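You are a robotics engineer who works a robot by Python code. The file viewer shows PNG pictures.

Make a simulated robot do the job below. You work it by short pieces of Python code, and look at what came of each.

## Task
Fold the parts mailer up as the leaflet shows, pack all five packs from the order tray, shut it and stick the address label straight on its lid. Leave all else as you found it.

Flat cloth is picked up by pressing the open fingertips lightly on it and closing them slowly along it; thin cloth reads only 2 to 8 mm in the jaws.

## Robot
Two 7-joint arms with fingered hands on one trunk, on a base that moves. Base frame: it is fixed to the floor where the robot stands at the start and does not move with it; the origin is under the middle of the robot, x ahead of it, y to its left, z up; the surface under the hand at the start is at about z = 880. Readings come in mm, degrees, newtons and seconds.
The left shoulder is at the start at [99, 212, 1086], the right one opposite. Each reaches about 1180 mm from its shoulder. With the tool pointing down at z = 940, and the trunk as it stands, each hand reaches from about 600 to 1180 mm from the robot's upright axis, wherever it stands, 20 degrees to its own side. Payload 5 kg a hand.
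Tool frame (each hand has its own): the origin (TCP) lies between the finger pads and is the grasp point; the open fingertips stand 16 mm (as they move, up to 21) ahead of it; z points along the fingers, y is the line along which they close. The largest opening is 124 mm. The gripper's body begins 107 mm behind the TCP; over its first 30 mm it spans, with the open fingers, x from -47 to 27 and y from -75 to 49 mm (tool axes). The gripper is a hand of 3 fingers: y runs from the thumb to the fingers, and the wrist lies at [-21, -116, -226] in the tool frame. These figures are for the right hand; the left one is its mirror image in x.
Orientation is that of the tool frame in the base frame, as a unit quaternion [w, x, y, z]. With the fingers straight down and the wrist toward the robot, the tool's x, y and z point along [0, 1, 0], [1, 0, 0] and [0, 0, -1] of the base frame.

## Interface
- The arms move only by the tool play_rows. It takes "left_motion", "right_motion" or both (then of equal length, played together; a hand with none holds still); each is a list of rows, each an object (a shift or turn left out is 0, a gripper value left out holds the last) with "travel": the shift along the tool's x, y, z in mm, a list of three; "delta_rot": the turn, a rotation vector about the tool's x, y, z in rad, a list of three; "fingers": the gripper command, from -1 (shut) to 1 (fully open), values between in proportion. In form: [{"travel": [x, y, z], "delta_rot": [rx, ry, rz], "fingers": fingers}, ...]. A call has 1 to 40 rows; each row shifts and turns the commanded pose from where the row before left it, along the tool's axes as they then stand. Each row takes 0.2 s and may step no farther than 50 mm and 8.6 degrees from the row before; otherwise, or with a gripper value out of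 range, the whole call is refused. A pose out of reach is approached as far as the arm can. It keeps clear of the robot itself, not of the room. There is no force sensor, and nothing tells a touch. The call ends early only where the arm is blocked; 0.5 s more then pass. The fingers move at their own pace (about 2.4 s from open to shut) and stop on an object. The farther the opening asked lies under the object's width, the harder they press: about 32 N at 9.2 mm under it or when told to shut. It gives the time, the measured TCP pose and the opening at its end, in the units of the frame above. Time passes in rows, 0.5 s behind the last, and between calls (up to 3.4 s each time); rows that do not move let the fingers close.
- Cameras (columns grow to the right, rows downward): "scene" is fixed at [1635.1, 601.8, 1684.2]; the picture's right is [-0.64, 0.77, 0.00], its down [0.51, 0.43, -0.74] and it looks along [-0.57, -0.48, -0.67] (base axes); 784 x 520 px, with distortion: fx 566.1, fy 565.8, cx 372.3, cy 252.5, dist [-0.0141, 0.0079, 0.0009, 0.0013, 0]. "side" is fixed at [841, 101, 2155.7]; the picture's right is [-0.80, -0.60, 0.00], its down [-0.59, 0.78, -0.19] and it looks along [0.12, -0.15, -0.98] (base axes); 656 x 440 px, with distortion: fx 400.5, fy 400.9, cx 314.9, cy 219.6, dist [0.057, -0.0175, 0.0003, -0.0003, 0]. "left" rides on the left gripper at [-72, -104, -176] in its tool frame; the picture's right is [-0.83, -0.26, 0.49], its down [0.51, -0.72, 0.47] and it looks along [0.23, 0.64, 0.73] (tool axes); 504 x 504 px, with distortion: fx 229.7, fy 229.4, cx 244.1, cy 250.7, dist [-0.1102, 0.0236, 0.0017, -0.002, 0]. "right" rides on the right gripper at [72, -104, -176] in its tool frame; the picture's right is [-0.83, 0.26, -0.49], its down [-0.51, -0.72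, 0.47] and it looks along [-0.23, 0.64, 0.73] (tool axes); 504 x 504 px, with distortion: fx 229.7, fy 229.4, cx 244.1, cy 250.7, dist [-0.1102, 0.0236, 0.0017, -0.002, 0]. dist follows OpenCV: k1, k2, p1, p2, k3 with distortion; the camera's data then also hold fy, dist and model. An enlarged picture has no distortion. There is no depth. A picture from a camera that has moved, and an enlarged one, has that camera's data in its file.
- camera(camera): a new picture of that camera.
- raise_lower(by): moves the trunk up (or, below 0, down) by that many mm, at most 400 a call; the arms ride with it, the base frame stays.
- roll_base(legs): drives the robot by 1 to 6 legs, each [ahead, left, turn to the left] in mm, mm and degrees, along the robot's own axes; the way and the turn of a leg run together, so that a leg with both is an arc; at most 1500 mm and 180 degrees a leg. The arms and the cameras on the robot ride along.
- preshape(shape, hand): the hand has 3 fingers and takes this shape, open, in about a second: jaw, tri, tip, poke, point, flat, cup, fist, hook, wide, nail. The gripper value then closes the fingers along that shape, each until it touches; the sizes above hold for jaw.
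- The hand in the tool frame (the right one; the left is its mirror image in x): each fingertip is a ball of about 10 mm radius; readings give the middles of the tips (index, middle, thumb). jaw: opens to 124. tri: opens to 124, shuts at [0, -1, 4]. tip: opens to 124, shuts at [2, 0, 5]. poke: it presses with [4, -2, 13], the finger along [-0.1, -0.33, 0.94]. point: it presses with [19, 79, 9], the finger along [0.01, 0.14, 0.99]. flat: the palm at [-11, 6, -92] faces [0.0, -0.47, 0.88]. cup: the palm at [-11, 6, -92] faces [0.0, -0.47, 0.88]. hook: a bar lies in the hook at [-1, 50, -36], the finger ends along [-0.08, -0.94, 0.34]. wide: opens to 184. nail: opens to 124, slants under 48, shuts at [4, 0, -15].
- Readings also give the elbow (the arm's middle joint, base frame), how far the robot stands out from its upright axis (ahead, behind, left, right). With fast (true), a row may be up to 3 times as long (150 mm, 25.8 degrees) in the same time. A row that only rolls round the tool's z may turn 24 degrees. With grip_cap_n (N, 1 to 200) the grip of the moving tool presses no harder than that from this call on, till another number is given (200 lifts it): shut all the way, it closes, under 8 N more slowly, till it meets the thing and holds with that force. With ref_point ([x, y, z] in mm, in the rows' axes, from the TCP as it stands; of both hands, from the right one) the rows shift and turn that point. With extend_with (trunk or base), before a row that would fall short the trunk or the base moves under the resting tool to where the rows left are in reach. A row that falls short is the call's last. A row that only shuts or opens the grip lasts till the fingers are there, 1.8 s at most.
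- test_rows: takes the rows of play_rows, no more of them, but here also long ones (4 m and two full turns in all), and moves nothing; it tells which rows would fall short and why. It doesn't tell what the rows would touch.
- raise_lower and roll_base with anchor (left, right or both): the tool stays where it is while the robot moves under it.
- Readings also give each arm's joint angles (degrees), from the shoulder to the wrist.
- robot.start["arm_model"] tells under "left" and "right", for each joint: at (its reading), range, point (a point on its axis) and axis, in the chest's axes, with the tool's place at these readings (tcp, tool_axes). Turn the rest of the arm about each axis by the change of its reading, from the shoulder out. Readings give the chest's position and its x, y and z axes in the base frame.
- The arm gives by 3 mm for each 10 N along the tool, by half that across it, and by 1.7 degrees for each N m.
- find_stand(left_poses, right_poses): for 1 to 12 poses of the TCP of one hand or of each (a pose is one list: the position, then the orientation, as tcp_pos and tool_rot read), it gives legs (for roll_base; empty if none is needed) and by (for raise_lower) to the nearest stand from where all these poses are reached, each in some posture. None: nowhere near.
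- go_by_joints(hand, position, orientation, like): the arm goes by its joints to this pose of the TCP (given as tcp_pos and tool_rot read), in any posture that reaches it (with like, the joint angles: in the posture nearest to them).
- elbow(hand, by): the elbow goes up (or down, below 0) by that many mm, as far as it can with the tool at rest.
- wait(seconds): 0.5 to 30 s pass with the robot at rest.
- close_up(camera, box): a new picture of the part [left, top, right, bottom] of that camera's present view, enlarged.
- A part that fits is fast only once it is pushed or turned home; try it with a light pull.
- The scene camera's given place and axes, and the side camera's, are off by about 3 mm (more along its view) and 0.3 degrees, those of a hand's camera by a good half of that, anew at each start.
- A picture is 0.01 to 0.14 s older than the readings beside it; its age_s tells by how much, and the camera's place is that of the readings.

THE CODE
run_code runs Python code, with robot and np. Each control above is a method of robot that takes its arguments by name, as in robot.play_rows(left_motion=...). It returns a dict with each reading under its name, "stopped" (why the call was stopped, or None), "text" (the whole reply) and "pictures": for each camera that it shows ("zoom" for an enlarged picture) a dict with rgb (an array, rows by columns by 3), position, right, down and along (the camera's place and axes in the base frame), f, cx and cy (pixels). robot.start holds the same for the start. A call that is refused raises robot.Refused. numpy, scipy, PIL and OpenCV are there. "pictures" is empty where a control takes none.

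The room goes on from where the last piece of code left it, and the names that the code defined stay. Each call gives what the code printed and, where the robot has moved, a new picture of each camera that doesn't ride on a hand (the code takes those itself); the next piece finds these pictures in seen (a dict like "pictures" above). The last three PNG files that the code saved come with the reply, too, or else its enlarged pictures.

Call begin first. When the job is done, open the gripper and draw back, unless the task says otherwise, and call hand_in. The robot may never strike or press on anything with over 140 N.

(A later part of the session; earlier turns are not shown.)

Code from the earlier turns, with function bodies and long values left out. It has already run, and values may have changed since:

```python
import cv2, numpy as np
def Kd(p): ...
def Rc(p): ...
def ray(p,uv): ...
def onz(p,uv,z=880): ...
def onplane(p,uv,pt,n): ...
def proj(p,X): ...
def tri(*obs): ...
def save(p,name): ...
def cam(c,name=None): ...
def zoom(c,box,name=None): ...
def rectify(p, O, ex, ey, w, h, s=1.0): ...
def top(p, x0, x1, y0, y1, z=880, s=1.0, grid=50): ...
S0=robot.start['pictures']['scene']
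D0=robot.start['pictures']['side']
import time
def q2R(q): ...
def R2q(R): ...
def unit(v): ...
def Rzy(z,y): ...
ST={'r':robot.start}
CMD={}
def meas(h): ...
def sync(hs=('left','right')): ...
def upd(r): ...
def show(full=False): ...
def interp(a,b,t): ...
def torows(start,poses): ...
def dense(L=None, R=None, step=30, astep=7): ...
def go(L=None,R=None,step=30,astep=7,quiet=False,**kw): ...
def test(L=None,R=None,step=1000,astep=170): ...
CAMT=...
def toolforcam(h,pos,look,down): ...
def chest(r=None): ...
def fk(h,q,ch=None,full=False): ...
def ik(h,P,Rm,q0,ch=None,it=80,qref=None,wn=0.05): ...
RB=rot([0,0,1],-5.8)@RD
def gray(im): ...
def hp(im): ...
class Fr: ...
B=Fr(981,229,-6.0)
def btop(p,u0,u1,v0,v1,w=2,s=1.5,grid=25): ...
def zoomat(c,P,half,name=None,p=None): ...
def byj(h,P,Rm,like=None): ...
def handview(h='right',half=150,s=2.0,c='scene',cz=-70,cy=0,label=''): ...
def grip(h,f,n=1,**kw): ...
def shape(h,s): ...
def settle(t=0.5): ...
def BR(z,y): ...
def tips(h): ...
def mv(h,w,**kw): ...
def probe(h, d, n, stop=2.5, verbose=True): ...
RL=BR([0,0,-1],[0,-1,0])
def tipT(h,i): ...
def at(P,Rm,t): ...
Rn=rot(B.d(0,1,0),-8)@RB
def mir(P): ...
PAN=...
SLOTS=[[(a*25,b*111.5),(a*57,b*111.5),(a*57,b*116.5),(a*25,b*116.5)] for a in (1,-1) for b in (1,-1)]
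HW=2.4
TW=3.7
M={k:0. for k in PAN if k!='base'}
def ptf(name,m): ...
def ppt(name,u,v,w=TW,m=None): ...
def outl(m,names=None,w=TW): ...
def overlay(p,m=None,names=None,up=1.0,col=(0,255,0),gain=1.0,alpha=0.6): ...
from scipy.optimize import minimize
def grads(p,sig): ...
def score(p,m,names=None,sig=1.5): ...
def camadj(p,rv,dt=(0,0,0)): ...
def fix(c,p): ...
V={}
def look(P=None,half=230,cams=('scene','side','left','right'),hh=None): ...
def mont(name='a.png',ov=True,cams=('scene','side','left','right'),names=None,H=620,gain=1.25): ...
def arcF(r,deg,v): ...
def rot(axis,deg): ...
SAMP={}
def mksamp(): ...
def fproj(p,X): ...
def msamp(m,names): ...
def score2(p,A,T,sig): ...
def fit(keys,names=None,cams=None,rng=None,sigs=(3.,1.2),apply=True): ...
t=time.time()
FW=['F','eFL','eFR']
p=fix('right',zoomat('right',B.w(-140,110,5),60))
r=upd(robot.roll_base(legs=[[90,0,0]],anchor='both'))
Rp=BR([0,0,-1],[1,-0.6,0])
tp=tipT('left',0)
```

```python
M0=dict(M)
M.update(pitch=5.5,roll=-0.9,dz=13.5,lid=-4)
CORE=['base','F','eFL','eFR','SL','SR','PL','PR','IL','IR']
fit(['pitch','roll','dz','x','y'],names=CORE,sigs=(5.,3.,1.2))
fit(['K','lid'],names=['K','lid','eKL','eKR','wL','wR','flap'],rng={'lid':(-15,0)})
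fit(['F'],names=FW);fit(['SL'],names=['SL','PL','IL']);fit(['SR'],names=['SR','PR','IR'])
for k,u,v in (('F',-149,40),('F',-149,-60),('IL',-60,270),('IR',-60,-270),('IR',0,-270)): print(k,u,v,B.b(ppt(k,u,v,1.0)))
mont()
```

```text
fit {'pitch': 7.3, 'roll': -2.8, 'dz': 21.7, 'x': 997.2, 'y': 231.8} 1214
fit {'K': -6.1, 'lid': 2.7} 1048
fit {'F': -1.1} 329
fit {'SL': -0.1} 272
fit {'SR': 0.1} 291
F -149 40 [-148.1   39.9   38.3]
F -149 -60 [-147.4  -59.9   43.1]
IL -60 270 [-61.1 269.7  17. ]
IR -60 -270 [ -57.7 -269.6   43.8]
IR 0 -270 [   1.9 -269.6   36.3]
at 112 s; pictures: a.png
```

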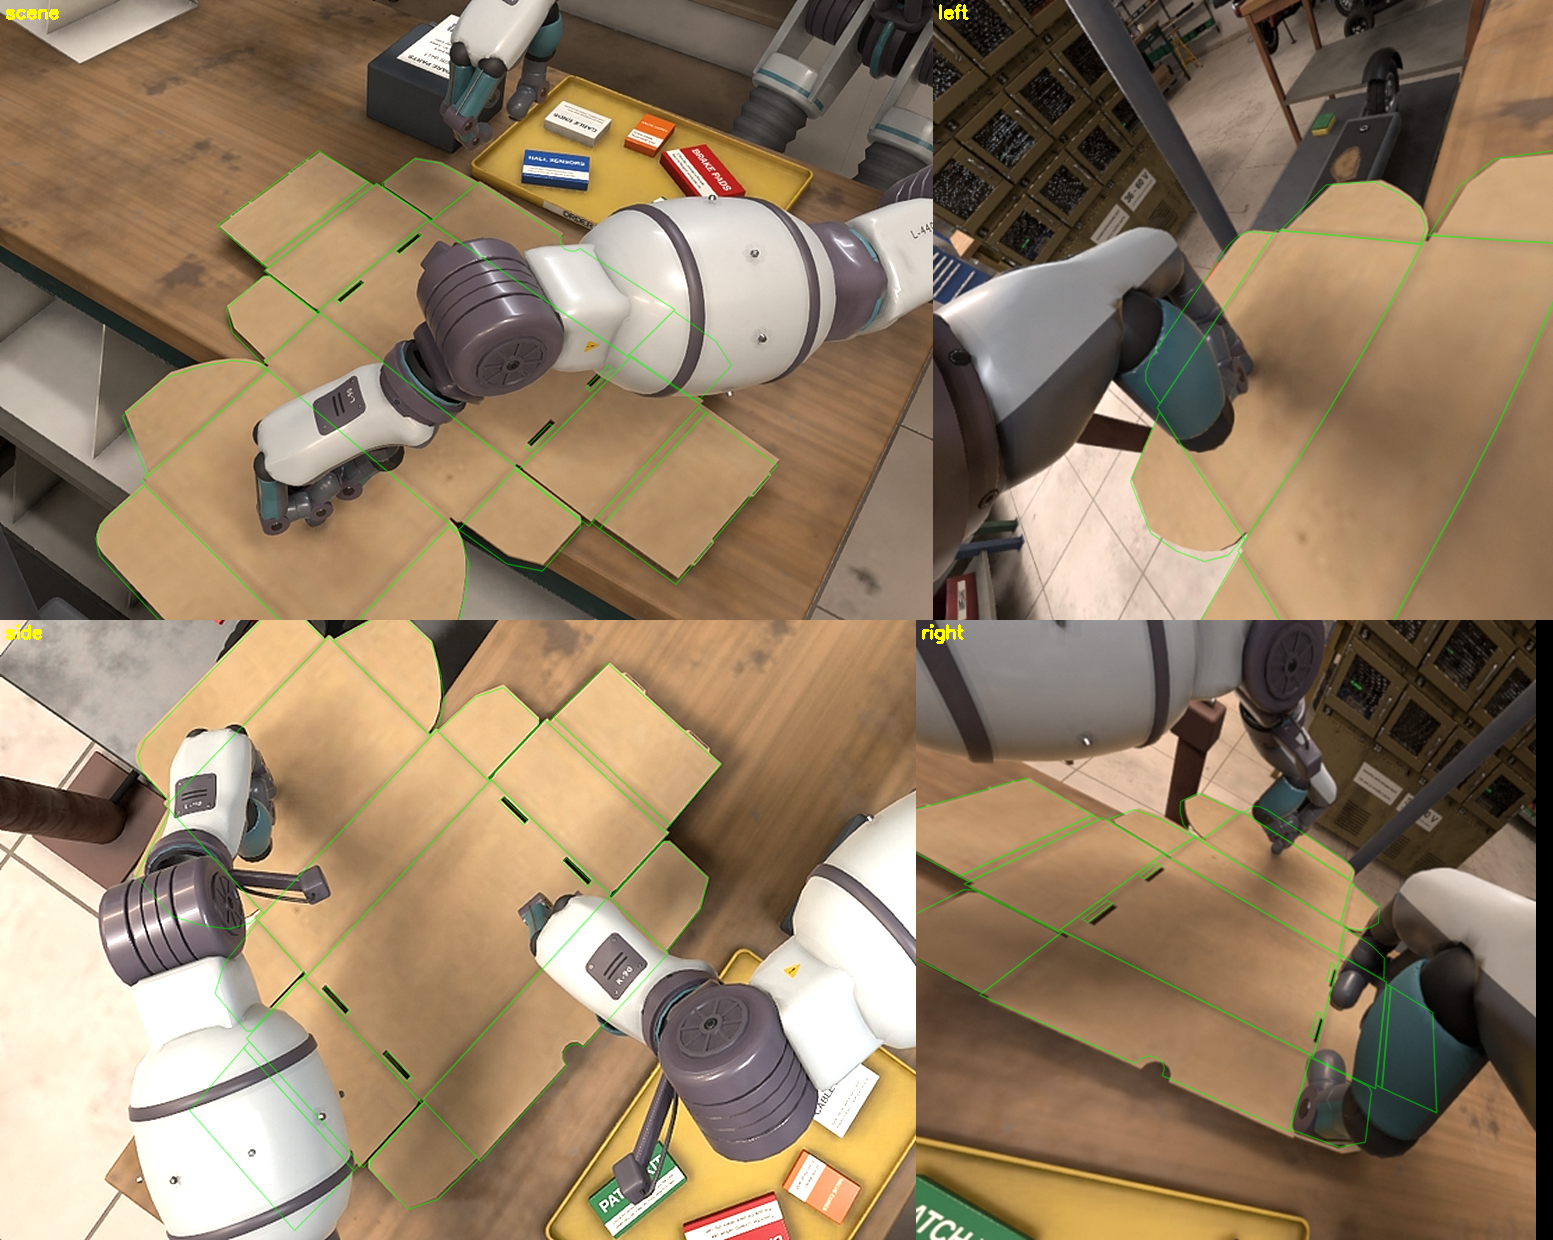

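```python
def armpts(h,q=None):
    q=ST['r'][h+'_joint angles'] if q is None else q
    P,Rm,pts,axs=fk(h,q,full=True); el,j6=pts[3],pts[5]
    return {'elbow':(el,65),'bulge':(j6+unit(el-j6)*175,85),'j6':(j6,70),'cam':(P+Rm@CAMT[h][0],25)}
def clear(h,q=None):
    print(h,{k:(np.round(p).astype(int).tolist(),'above table %d'%(p[2]-r-881)) for k,(p,r) in armpts(h,q).items()})
grip('right',-0.28);settle();print(ST['r']['right_fingertips'],ST['r']['right_opening'])
tt=tipT('right',2)
Rn=rot(B.d(0,1,0),-25)@RB
go(R=[at(B.w(-163,-28,110),Rn,tt)]);clear('right')
go(R=[at(B.w(-163,-28,60),Rn,tt)]);clear('right');print(B.b(tips('right')))
zoomat('right',B.w(-150,-28,40),90,'a.png')
```

```text
[[2.9, 31.5, -15.2], [-13.0, -4.0, -56.4], [3.1, -33.2, -16.1]] 44.3
left [1223.3  239.3  881.7] err [ 1.2 -1.1  0.3] 0.3 open 0.0 poke J [102.7, 16.0, -57.9, 51.4, 61.7, -61.8, -3.4] elb [761.1, 548.6, 1058.6]
right [868.6 212.7 989.5] err [ 0.  -1.   0.1] 0.1 open 44.5 nail J [113.2, 37.0, -88.2, 132.9, 21.5, -95.9, 90.7] elb [631.3, -231.3, 1133.9]
t 115.7 stopped None base [197.7, 287.9, -5.8] chest [264.8, 280.6, 1194.0]
right {'elbow': ([633, -230, 1131], 'above table 184'), 'bulge': ([655, 37, 1138], 'above table 172'), 'j6': ([669, 211, 1143], 'above table 191'), 'cam': ([710, 302, 1104], 'above table 198')}
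left [1223.1  239.1  881.8] err [ 1.  -1.3  0.4] 0.3 open 0.0 poke J [102.7, 16.0, -57.9, 51.4, 61.7, -61.8, -3.4] elb [761.1, 548.6, 1058.6]
right [869.8 213.7 939.2] err [ 1.2 -0.  -0.2] 0.3 open 44.5 nail J [109.6, 36.9, -91.9, 131.8, 15.4, -94.2, 92.9] elb [629.5, -229.6, 1107.0]
t 116.6 stopped None base [197.7, 287.8, -5.8] chest [264.6, 280.3, 1194.1]
right {'elbow': ([629, -229, 1103], 'above table 157'), 'bulge': ([653, 38, 1097], 'above table 130'), 'j6': ([669, 212, 1092], 'above table 141'), 'cam': ([710, 303, 1054], 'above table 148')}
[[-102.9  -28.2   86.4]
 [-152.6  -44.2  108.4]
 [-161.8  -27.9   59.6]]
at 117 s; pictures: scene, side, a.png
```

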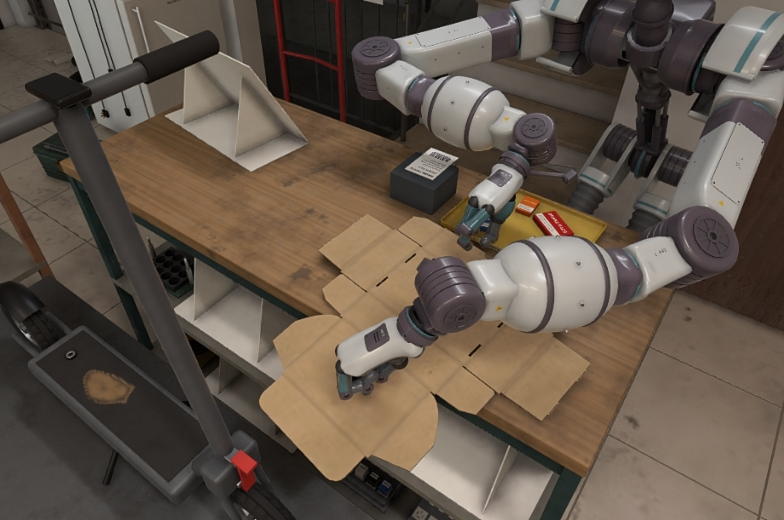

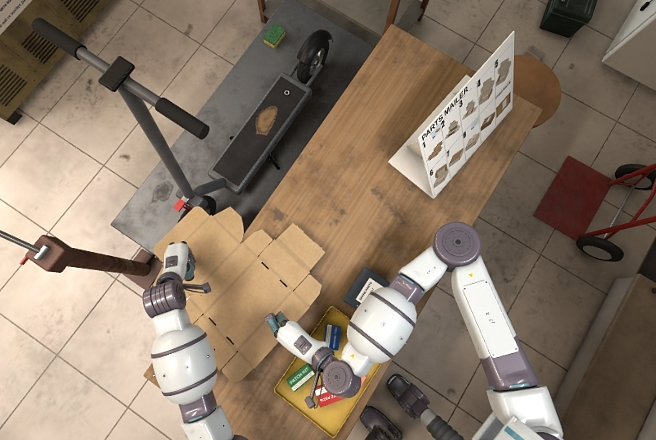

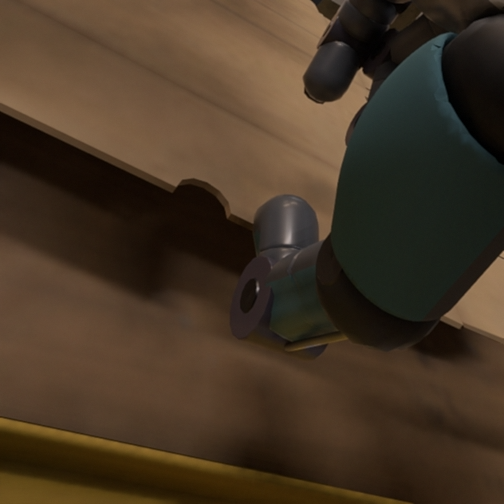

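```python
print('label corners',tri((S0,(432,148)),(D0,(403,297))),tri((S0,(459,158)),(D0,(389,322))))
r=upd(robot.elbow(hand='right',by=80));show();clear('right')
go(R=[at(B.w(-163,-28,25),Rn,tt)],step=8,quiet=True);clear('right')
go(R=[at(B.w(-140,-28,24),Rn,tt)],step=6);print(B.b(tips('right')))
zoomat('right',B.w(-150,-28,40),90,'a.png');zoomat('scene',B.w(-150,-28,40),120,'b.png',p=S0)
```

```text
label corners (array([635.4, -52.4, 959.2]), [7.8, 7.8]) (array([629.8,  26.4, 959.6]), [3.4, 3.4])
left [1223.1  239.2  882.2] err [ 1.  -1.2  0.8] 0.3 open 0.0 poke J [103.5, 16.4, -58.9, 51.7, 62.6, -61.7, -2.9] elb [760.5, 546.2, 1055.7]
right [869.7 213.8 939.7] err [1.1 0.1 0.3] 0.3 open 44.5 nail J [122.5, 35.5, -104.4, 132.1, 20.2, -91.0, 103.1] elb [644.7, -219.4, 1180.8]
t 117.9 stopped None base [197.7, 287.8, -5.8] chest [264.9, 279.9, 1191.9]
right {'elbow': ([643, -222, 1182], 'above table 236'), 'bulge': ([658, 40, 1129], 'above table 163'), 'j6': ([668, 212, 1094], 'above table 143'), 'cam': ([708, 302, 1056], 'above table 150')}
right {'elbow': ([646, -218, 1164], 'above table 217'), 'bulge': ([658, 42, 1100], 'above table 134'), 'j6': ([667, 212, 1059], 'above table 108'), 'cam': ([708, 303, 1021], 'above table 115')}
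left [1223.   239.3  882.1] err [ 0.9 -1.1  0.7] 0.3 open 0.0 poke J [103.6, 16.4, -58.9, 51.8, 62.5, -61.8, -2.9] elb [761.2, 548.9, 1059.2]
right [890.  213.3 905.1] err [-1.5  1.9  1.7] 0.3 open 44.7 nail J [120.8, 34.7, -107.0, 128.1, 17.0, -87.8, 104.1] elb [646.4, -215.3, 1168.0]
t 120.7 stopped None base [197.7, 287.9, -5.8] chest [265.0, 280.8, 1191.7]
[[ -82.7  -26.4   52.2]
 [-132.3  -42.6   74.4]
 [-141.7  -26.4   25.6]]
at 121 s; pictures: scene, side, a.png, b.png
```

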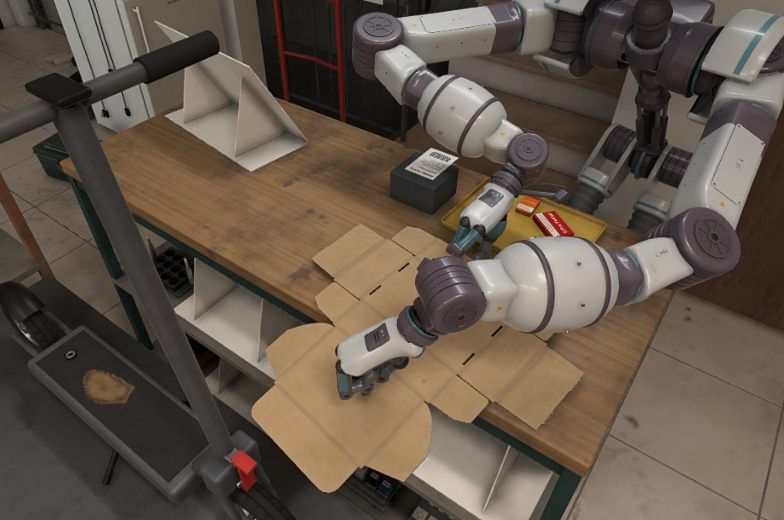

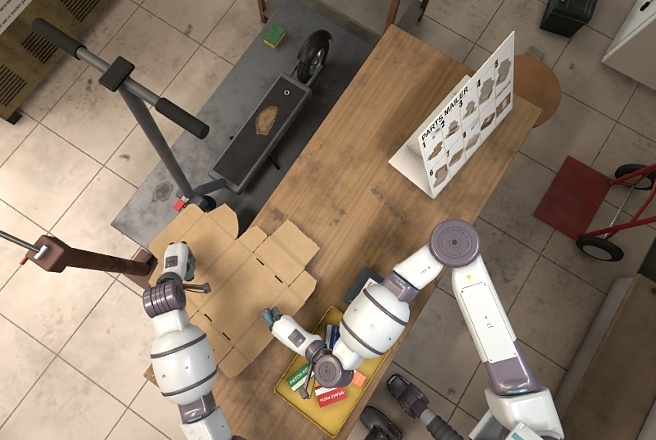

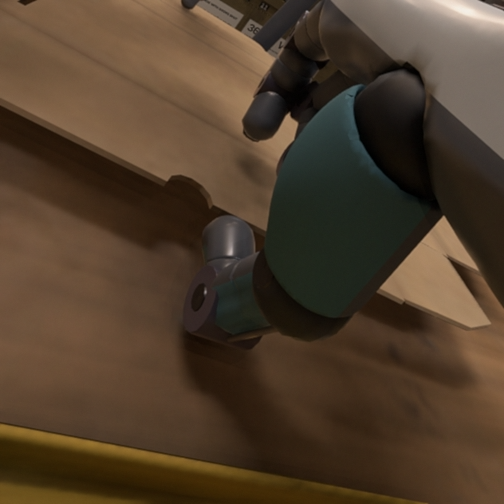

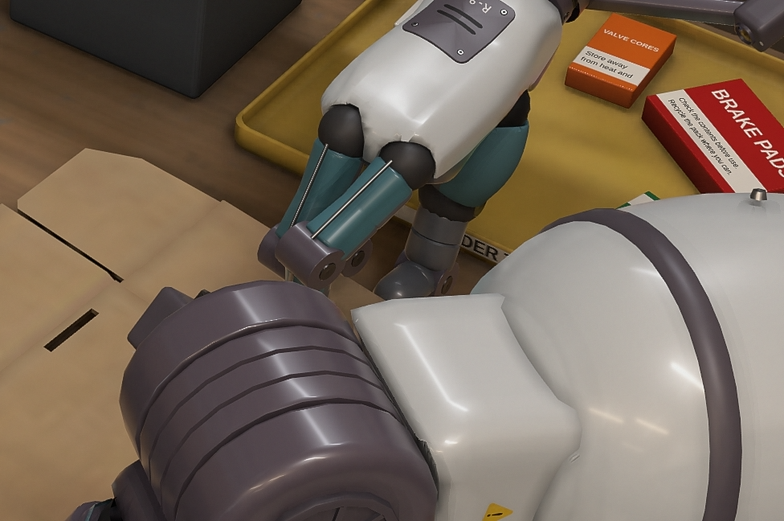

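```python
look(half=280)
M['x']+=20
fit(['x','y','a'],names=CORE,rng={'x':(1000,1030),'a':(-9,1),'y':(220,245)},cams=['side'])
fit(['pitch','roll','dz','x','y','a'],names=CORE,sigs=(5.,3.,1.2))
fit(['K','lid'],names=['K','lid','eKL','eKR','wL','wR','flap'],rng={'lid':(-15,5)})
fit(['F'],names=FW)
for k,u,v in (('F',-149,40),('F',-149,-30),('IL',-60,270),('IR',-60,-270),('IR',0,-270)): print(k,u,v,B.b(ppt(k,u,v,1.0)))
print(B.b(tips('right')))
mont()
```

```text
fit {'x': 1019.6, 'y': 231.9, 'a': -5.7} 466
fit {'pitch': 5.0, 'roll': -3.9, 'dz': 22.0, 'x': 1017.8, 'y': 232.1, 'a': -4.5} 1064
fit {'K': -9.5, 'lid': 1.8} 904
fit {'F': -6.7} 258
F -149 40 [-148.7   39.4   24.8]
F -149 -30 [-148.3  -30.4   29.5]
IL -60 270 [-61.3 269.4   9.8]
IR -60 -270 [ -58.1 -269.3   46.8]
IR 0 -270 [   1.7 -269.3   41.6]
[[-103.8  -26.3   52.2]
 [-153.8  -41.3   74.4]
 [-162.8  -24.9   25.6]]
at 121 s; pictures: a.png
```

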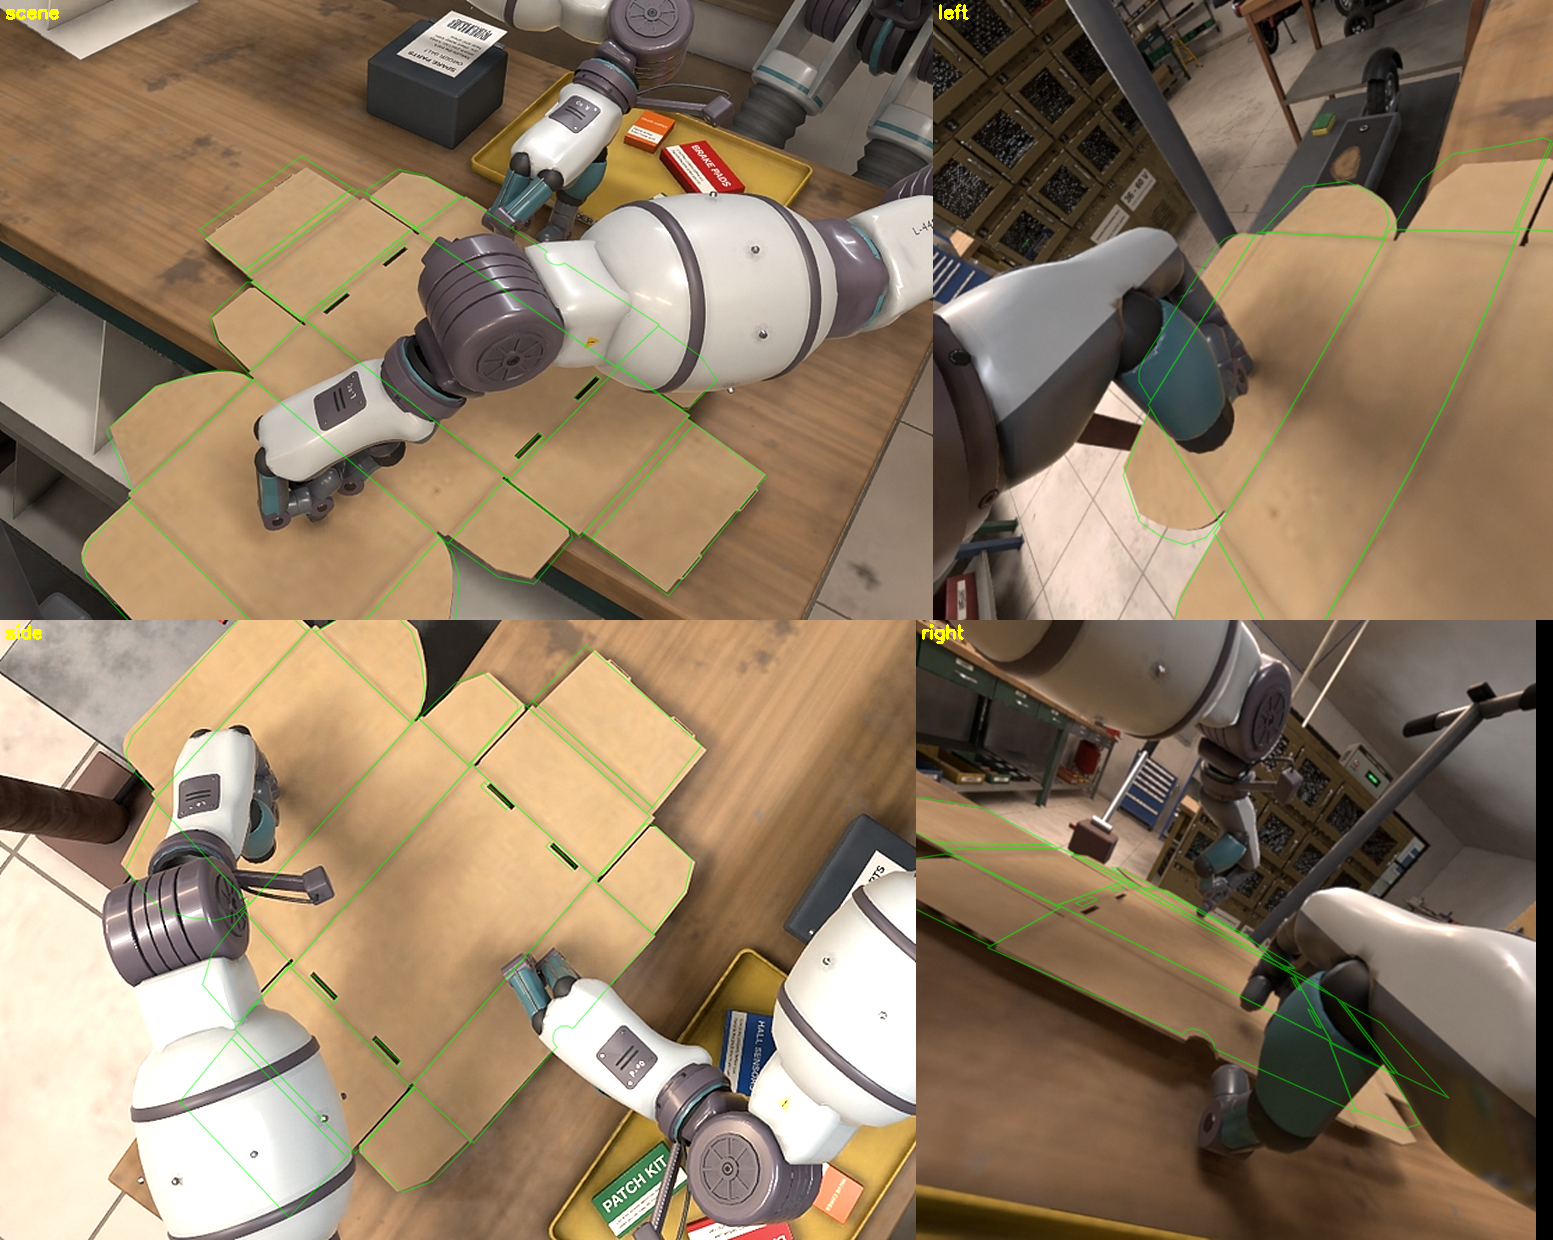

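```python
best=[]
for pitch in np.arange(2,10,1.):
  for roll in (-3,-2,-1,0):
    for dz in np.arange(6,26,3.):
      for a in (-5.5,-4.5):
        m=dict(M);m.update(pitch=pitch,roll=roll,dz=dz,F=-1.,a=a);A,T=msamp(m,CORE)
        best.append((sum(score2(V[c],A,T,3.) for c in V),pitch,roll,dz,a))
best.sort(reverse=True);print(np.array(best[:5]))
_,M['pitch'],M['roll'],M['dz'],M['a']=best[0];M['F']=-1.
fit(['pitch','roll','dz','x','y','a'],names=CORE,sigs=(3.,1.2))
fit(['K','lid'],names=['K','lid','eKL','eKR','wL','wR','flap'],rng={'lid':(-15,5),'K':(-15,5)})
fit(['F'],names=FW)
for k,u,v in (('F',-149,40),('F',-149,-30),('IL',-60,270),('IR',-60,-270),('IR',0,-270)): print(k,u,v,B.b(ppt(k,u,v,1.0)))
print(B.b(tips('right')))
mont()
```

```text
[[1412.9    6.    -1.    12.    -5.5]
 [1412.8    6.    -1.    12.    -4.5]
 [1407.6    7.    -1.     9.    -5.5]
 [1404.2    5.    -2.    15.    -4.5]
 [1403.1    8.    -1.     9.    -5.5]]
fit {'pitch': 6.0, 'roll': -1.4, 'dz': 14.1, 'x': 1016.8, 'y': 232.0, 'a': -5.6} 1230
fit {'K': -2.0, 'lid': -4.5} 1056
fit {'F': -3.9} 285
F -149 40 [-148.4   39.9   25. ]
F -149 -30 [-148.2  -30.1   26.6]
IL -60 270 [-60.2 269.9  14.9]
IR -60 -270 [ -58.8 -269.9   28.2]
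IR 0 -270 [   0.8 -269.9   21.8]
[[-102.3  -28.1   52.2]
 [-152.   -44.    74.4]
 [-161.3  -27.8   25.6]]
at 121 s; pictures: a.png
```

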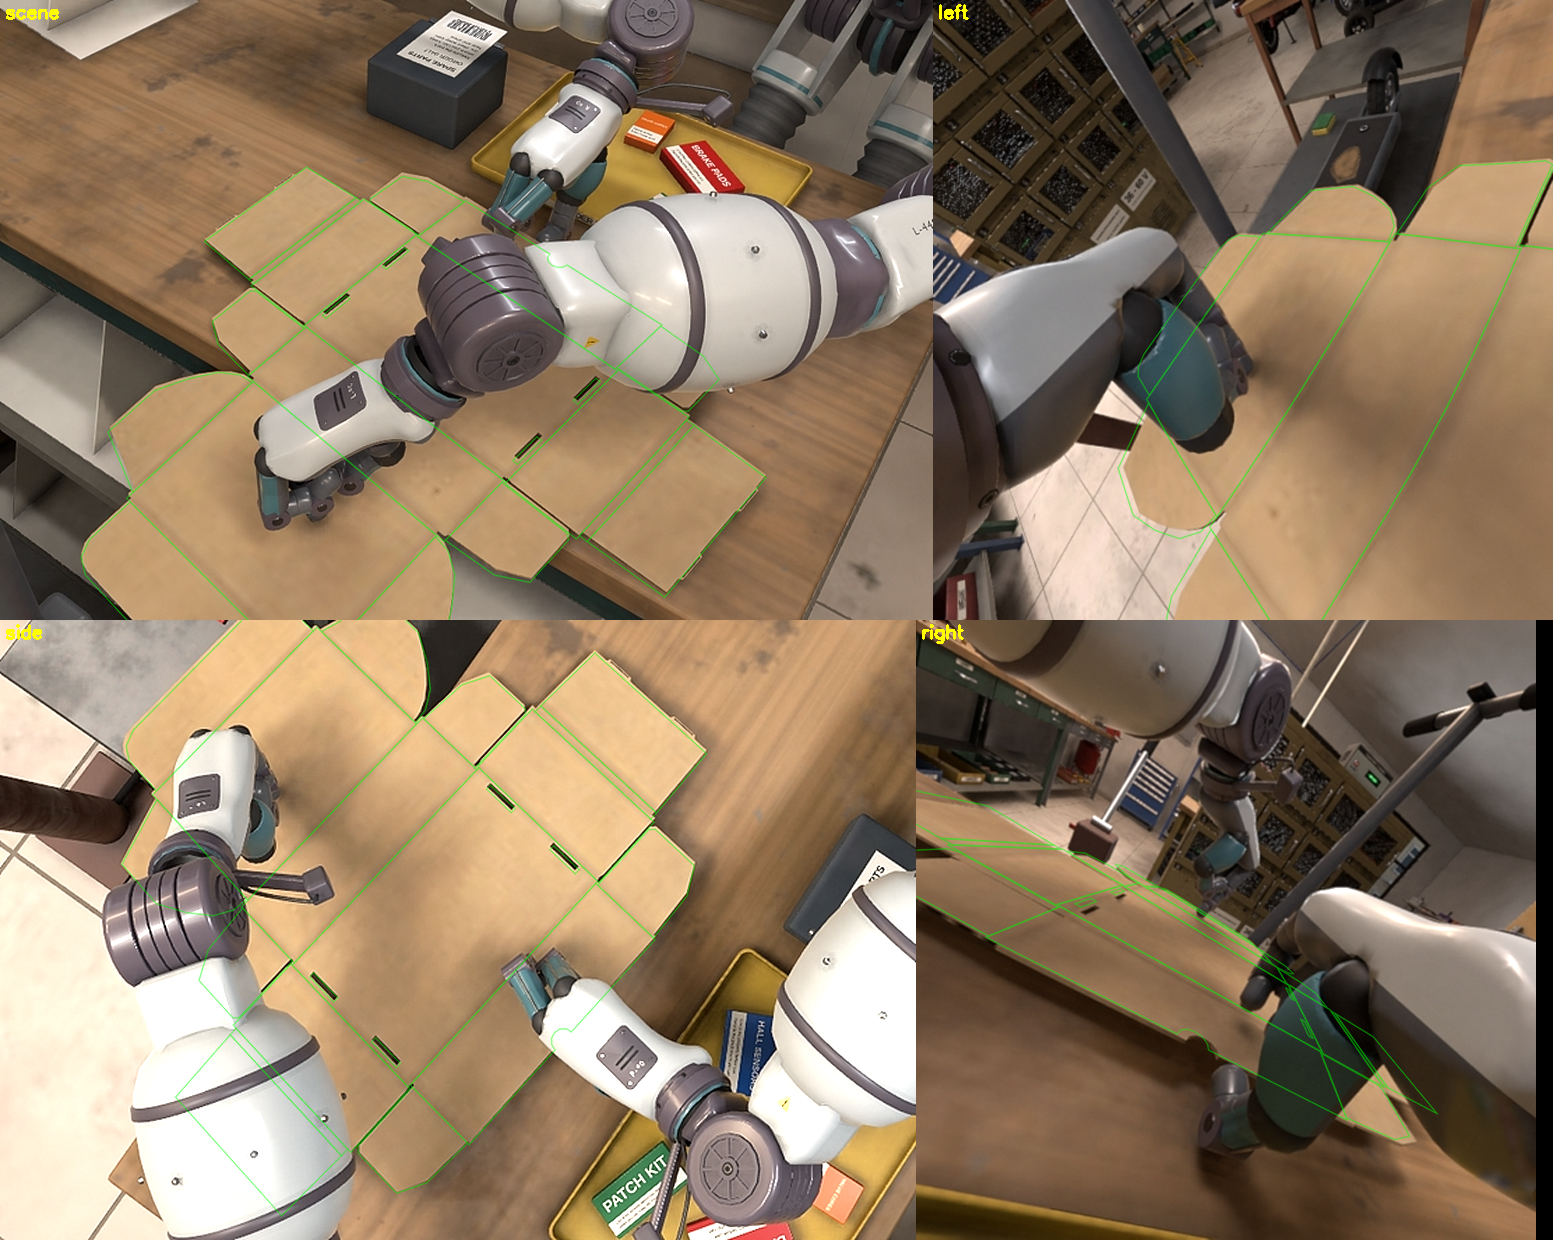

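```python
go(R=[at(B.w(-165,-28,25),Rn,tt),at(B.w(-165,-28,15),Rn,tt)],L=[None,(CMD['left'][0]+[0,0,-3],None)],step=5,quiet=True)
a=zoomat('right',B.w(-150,-28,25),70)['rgb']
go(R=[at(B.w(-152,-28,15),Rn,tt)],step=4,quiet=True)
b=zoomat('right',B.w(-150,-28,25),70)['rgb']
print(B.b(tips('right')));clear('right')
save(np.hstack([a,b]),'a.png')
look(half=280);fit(['pitch','roll','dz','x','y','a'],names=CORE,sigs=(3.,1.2))
```

```text
[[ -91.7  -28.2   41.7]
 [-141.3  -44.1   64. ]
 [-150.7  -27.8   15.2]]
right {'elbow': ([648, -216, 1163], 'above table 216'), 'bulge': ([678, 41, 1095], 'above table 128'), 'j6': ([698, 209, 1051], 'above table 99'), 'cam': ([739, 300, 1013], 'above table 106')}
fit {'pitch': 6.6, 'roll': -2.2, 'dz': 16.5, 'x': 1016.2, 'y': 231.8, 'a': -5.4} 1250
at 123 s; pictures: scene, side, a.png
```

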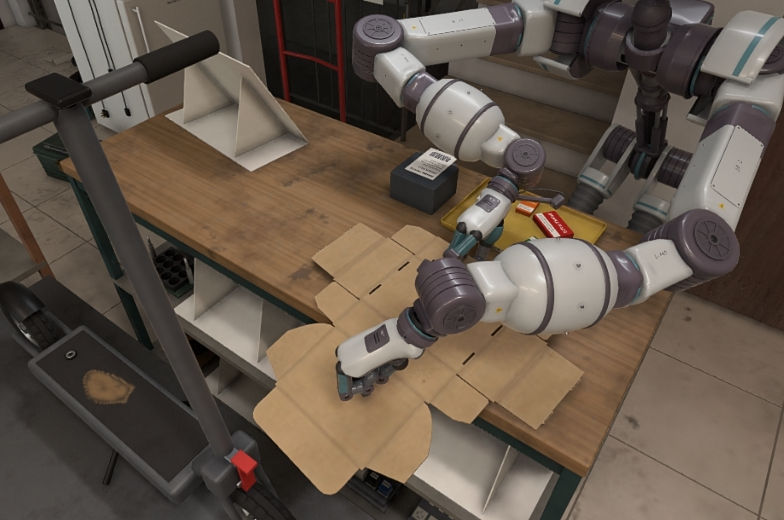

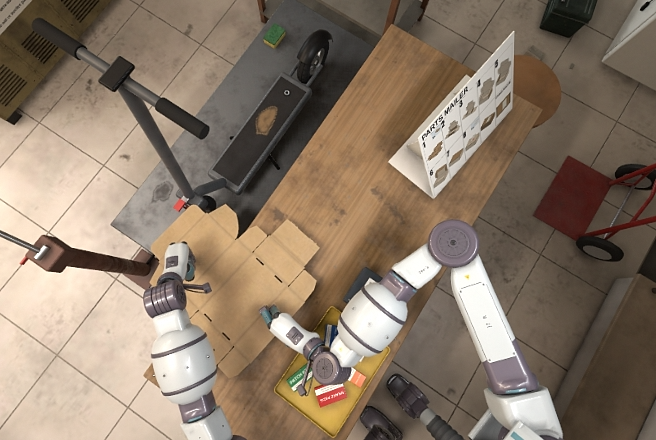

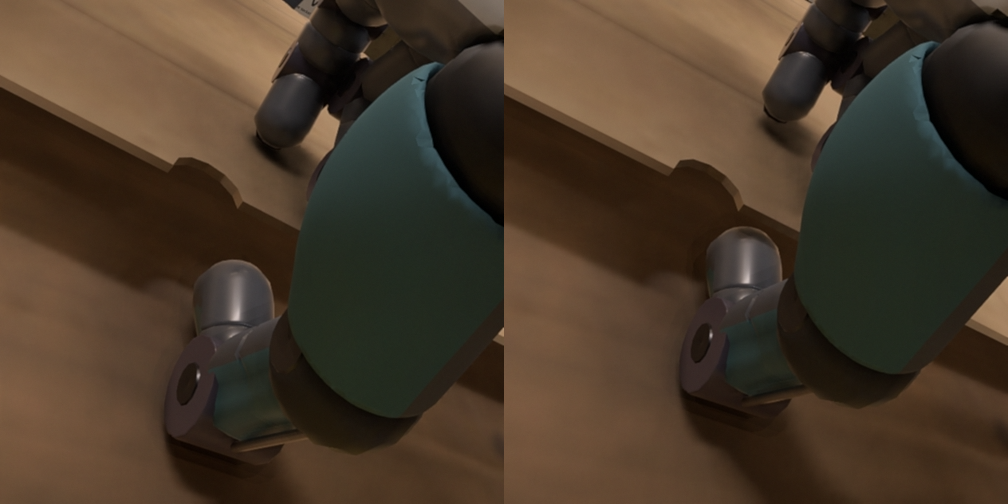

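```python
go(R=[at(B.w(-136,-28,15),Rn,tt)],step=4,quiet=True)
go(L=[(CMD['left'][0]+[0,0,25],None)],step=5,quiet=True)
Rq=BR([0,0,-1],[0.45,-1,0])
go(L=[(CMD['left'][0]+[0,0,60],None),at(B.w(20,70,90),Rq,tp)],quiet=True)
look(half=280);M.update(pitch=3,roll=-0.5,dz=7,K=0,lid=0);fit(['pitch','roll','dz','x','y','a'],names=CORE,sigs=(5.,3.,1.2))
go(L=[at(B.w(20,70,35),Rq,tp)],quiet=True)
go(L=[at(B.w(20,70,10),Rq,tp)],step=4);print(B.b(tips('left')),B.b(tips('right')))
M.update(pitch=0,roll=0,dz=0,K=0,lid=0,F=20)
look(half=250);fit(['x','y','a'],names=['base','SL','SR','PL','PR','IL','IR']);fit(['F'],names=FW,rng={'F':(0,30)});fit(['K','lid'],names=['K','lid','eKL','eKR','wL','wR','flap']);mont()
```

```text
fit {'pitch': 8.5, 'roll': -0.7, 'dz': 11.2, 'x': 1013.8, 'y': 228.9, 'a': -5.4} 1611
left [1045.   296.7  900.9] err [ 0.9 -2.9  7.5] 0.5 open 0.0 poke J [93.7, 34.0, -52.9, 84.3, 80.9, -73.1, -26.2] elb [702.1, 694.7, 1008.4]
right [914.2 209.7 895.9] err [-0.4 -0.3  1.5] 0.2 open 44.0 nail J [120.1, 34.4, -107.1, 124.7, 16.5, -85.0, 103.4] elb [648.5, -213.5, 1163.5]
t 130.9 stopped None base [197.7, 287.8, -5.8] chest [264.9, 279.9, 1193.1]
[[20.1 68.9 18. ]
 [34.5 80.  77.8]
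 [14.9 70.5 71.5]] [[ -75.2  -25.8   43. ]
 [-124.9  -41.6   65.2]
 [-134.   -25.3   16. ]]
fit {'x': 1015.3, 'y': 229.3, 'a': -4.9} 1092
fit {'F': 18.3} 297
fit {'K': -1.1, 'lid': -0.0} 1012
at 131 s; pictures: scene, side, a.png
```

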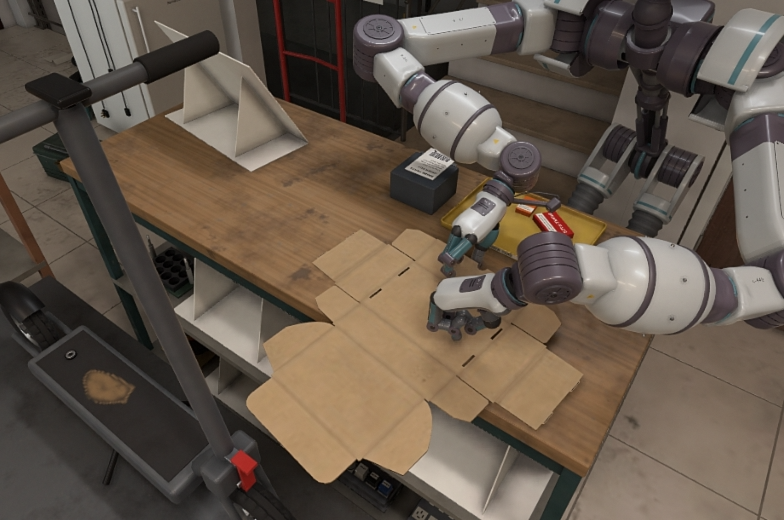

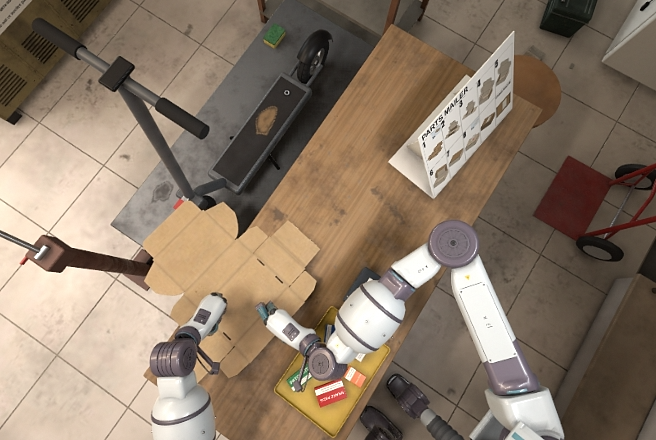

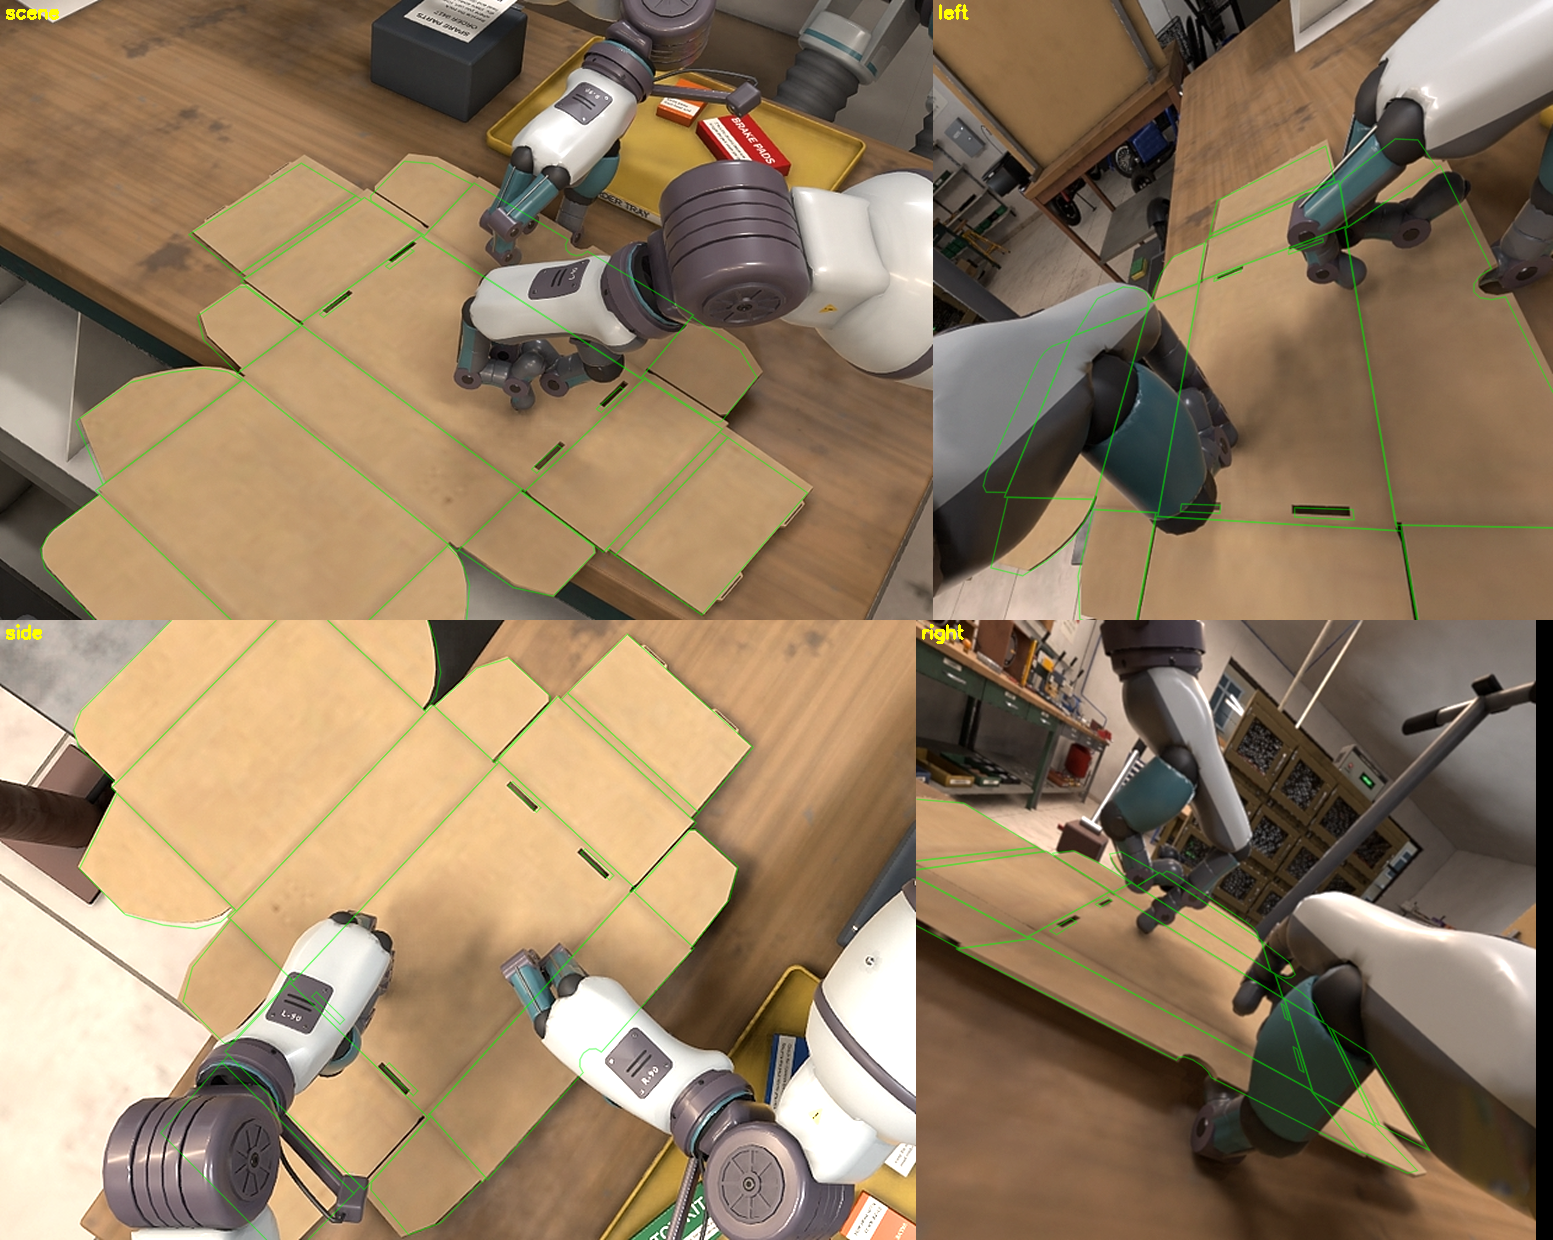

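```python
print(ST['r']['left_fingertips'])
BS=['base','SL','SR','PL','PR','IL','IR']
M.update(pitch=2.5,dz=4)
fit(['x','y','a','pitch','roll','dz'],names=BS);fit(['F'],names=FW,rng={'F':(0,30)});fit(['K','lid'],names=['K','lid','eKL','eKR','wL','wR','flap']);mont()
```

```text
[[-4.8, -0.5, 2.9], [12.8, -4.2, -57.0], [-9.0, -3.7, -50.6]]
fit {'x': 1014.5, 'y': 228.8, 'a': -5.3, 'pitch': 2.7, 'roll': 0.1, 'dz': 5.6} 1165
fit {'F': 12.1} 414
fit {'K': -0.8, 'lid': 2.9} 1049
at 131 s; pictures: a.png
```

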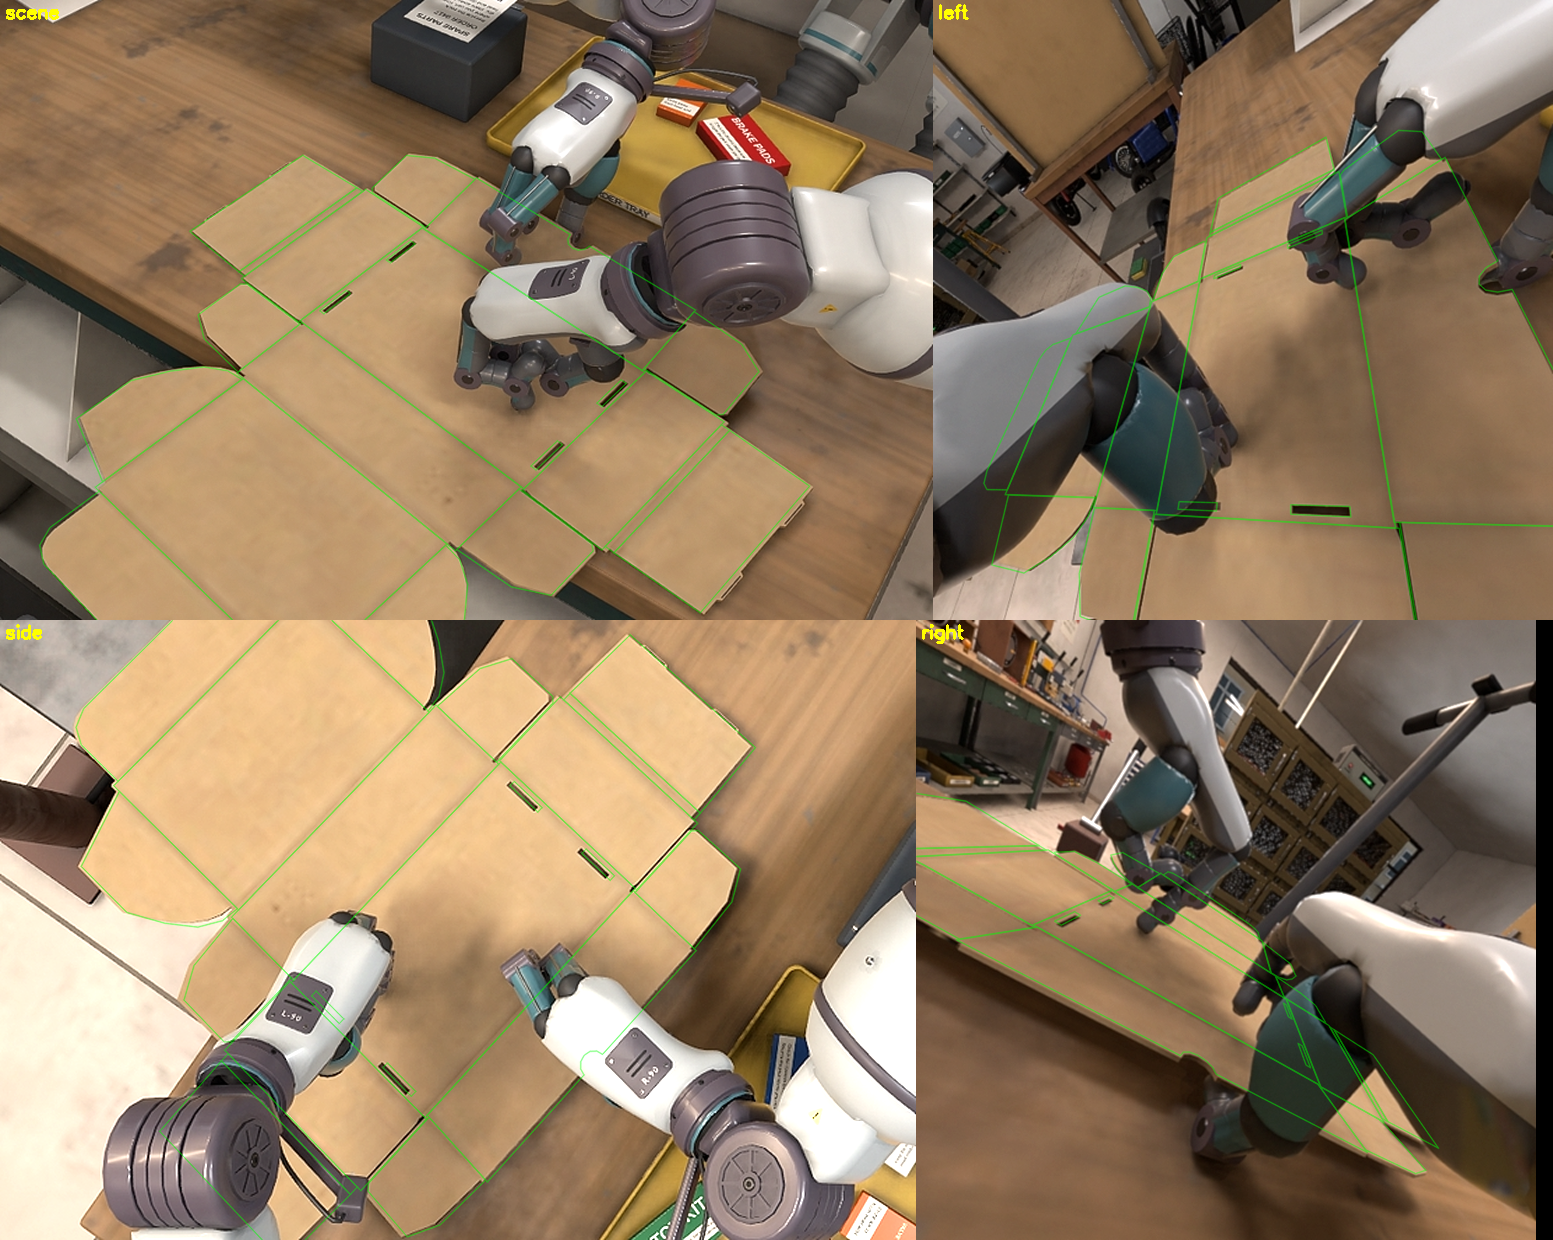

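```python
def pushF(th,v,r=56,off=11):
    a=np.radians(th); return B.w(-76.5-r*np.cos(a)-off*np.sin(a),v,HW+r*np.sin(a)-off*np.cos(a))
go(L=[(CMD['left'][0]+[0,0,-2],None)],quiet=True)
go(R=[at(pushF(th,-27),Rn,tt) for th in (28,34,40,47,54,60,65)],step=5)
print(B.b(tips('left'))[0],B.b(tips('right'))[2],B.b(pushF(65,-27)),ST['r']['right_fingertips'])
M.update(pitch=0,roll=0,dz=0,K=0,lid=0,F=60)
look(half=250);fit(['x','y','a','pitch','dz'],names=BS);fit(['F'],names=FW,rng={'F':(30,80)});mont()
```

```text
left [1046.   297.5  898.4] err [ 1.9 -2.1  7. ] 0.3 open 0.0 poke J [94.4, 34.1, -53.8, 83.9, 81.3, -72.8, -26.2] elb [704.4, 693.7, 1012.9]
right [936.9 205.2 928.7] err [-1.8  0.   0.8] 0.6 open 44.6 nail J [122.8, 35.2, -105.2, 123.0, 20.0, -82.4, 100.5] elb [646.7, -218.1, 1184.3]
t 134.7 stopped None base [197.6, 287.9, -5.8] chest [264.6, 279.6, 1192.6]
[13.6 78.5 19.5] [-112.   -27.5   50.1] [-110.1  -27.    48.5] [[2.9, 31.5, -15.2], [-13.0, -4.0, -56.4], [3.0, -32.8, -17.1]]
fit {'x': 1019.0, 'y': 237.0, 'a': 1.7, 'pitch': 5.5, 'dz': 8.5} 1016
fit {'F': 40.9} 446
at 135 s; pictures: scene, side, a.png
```

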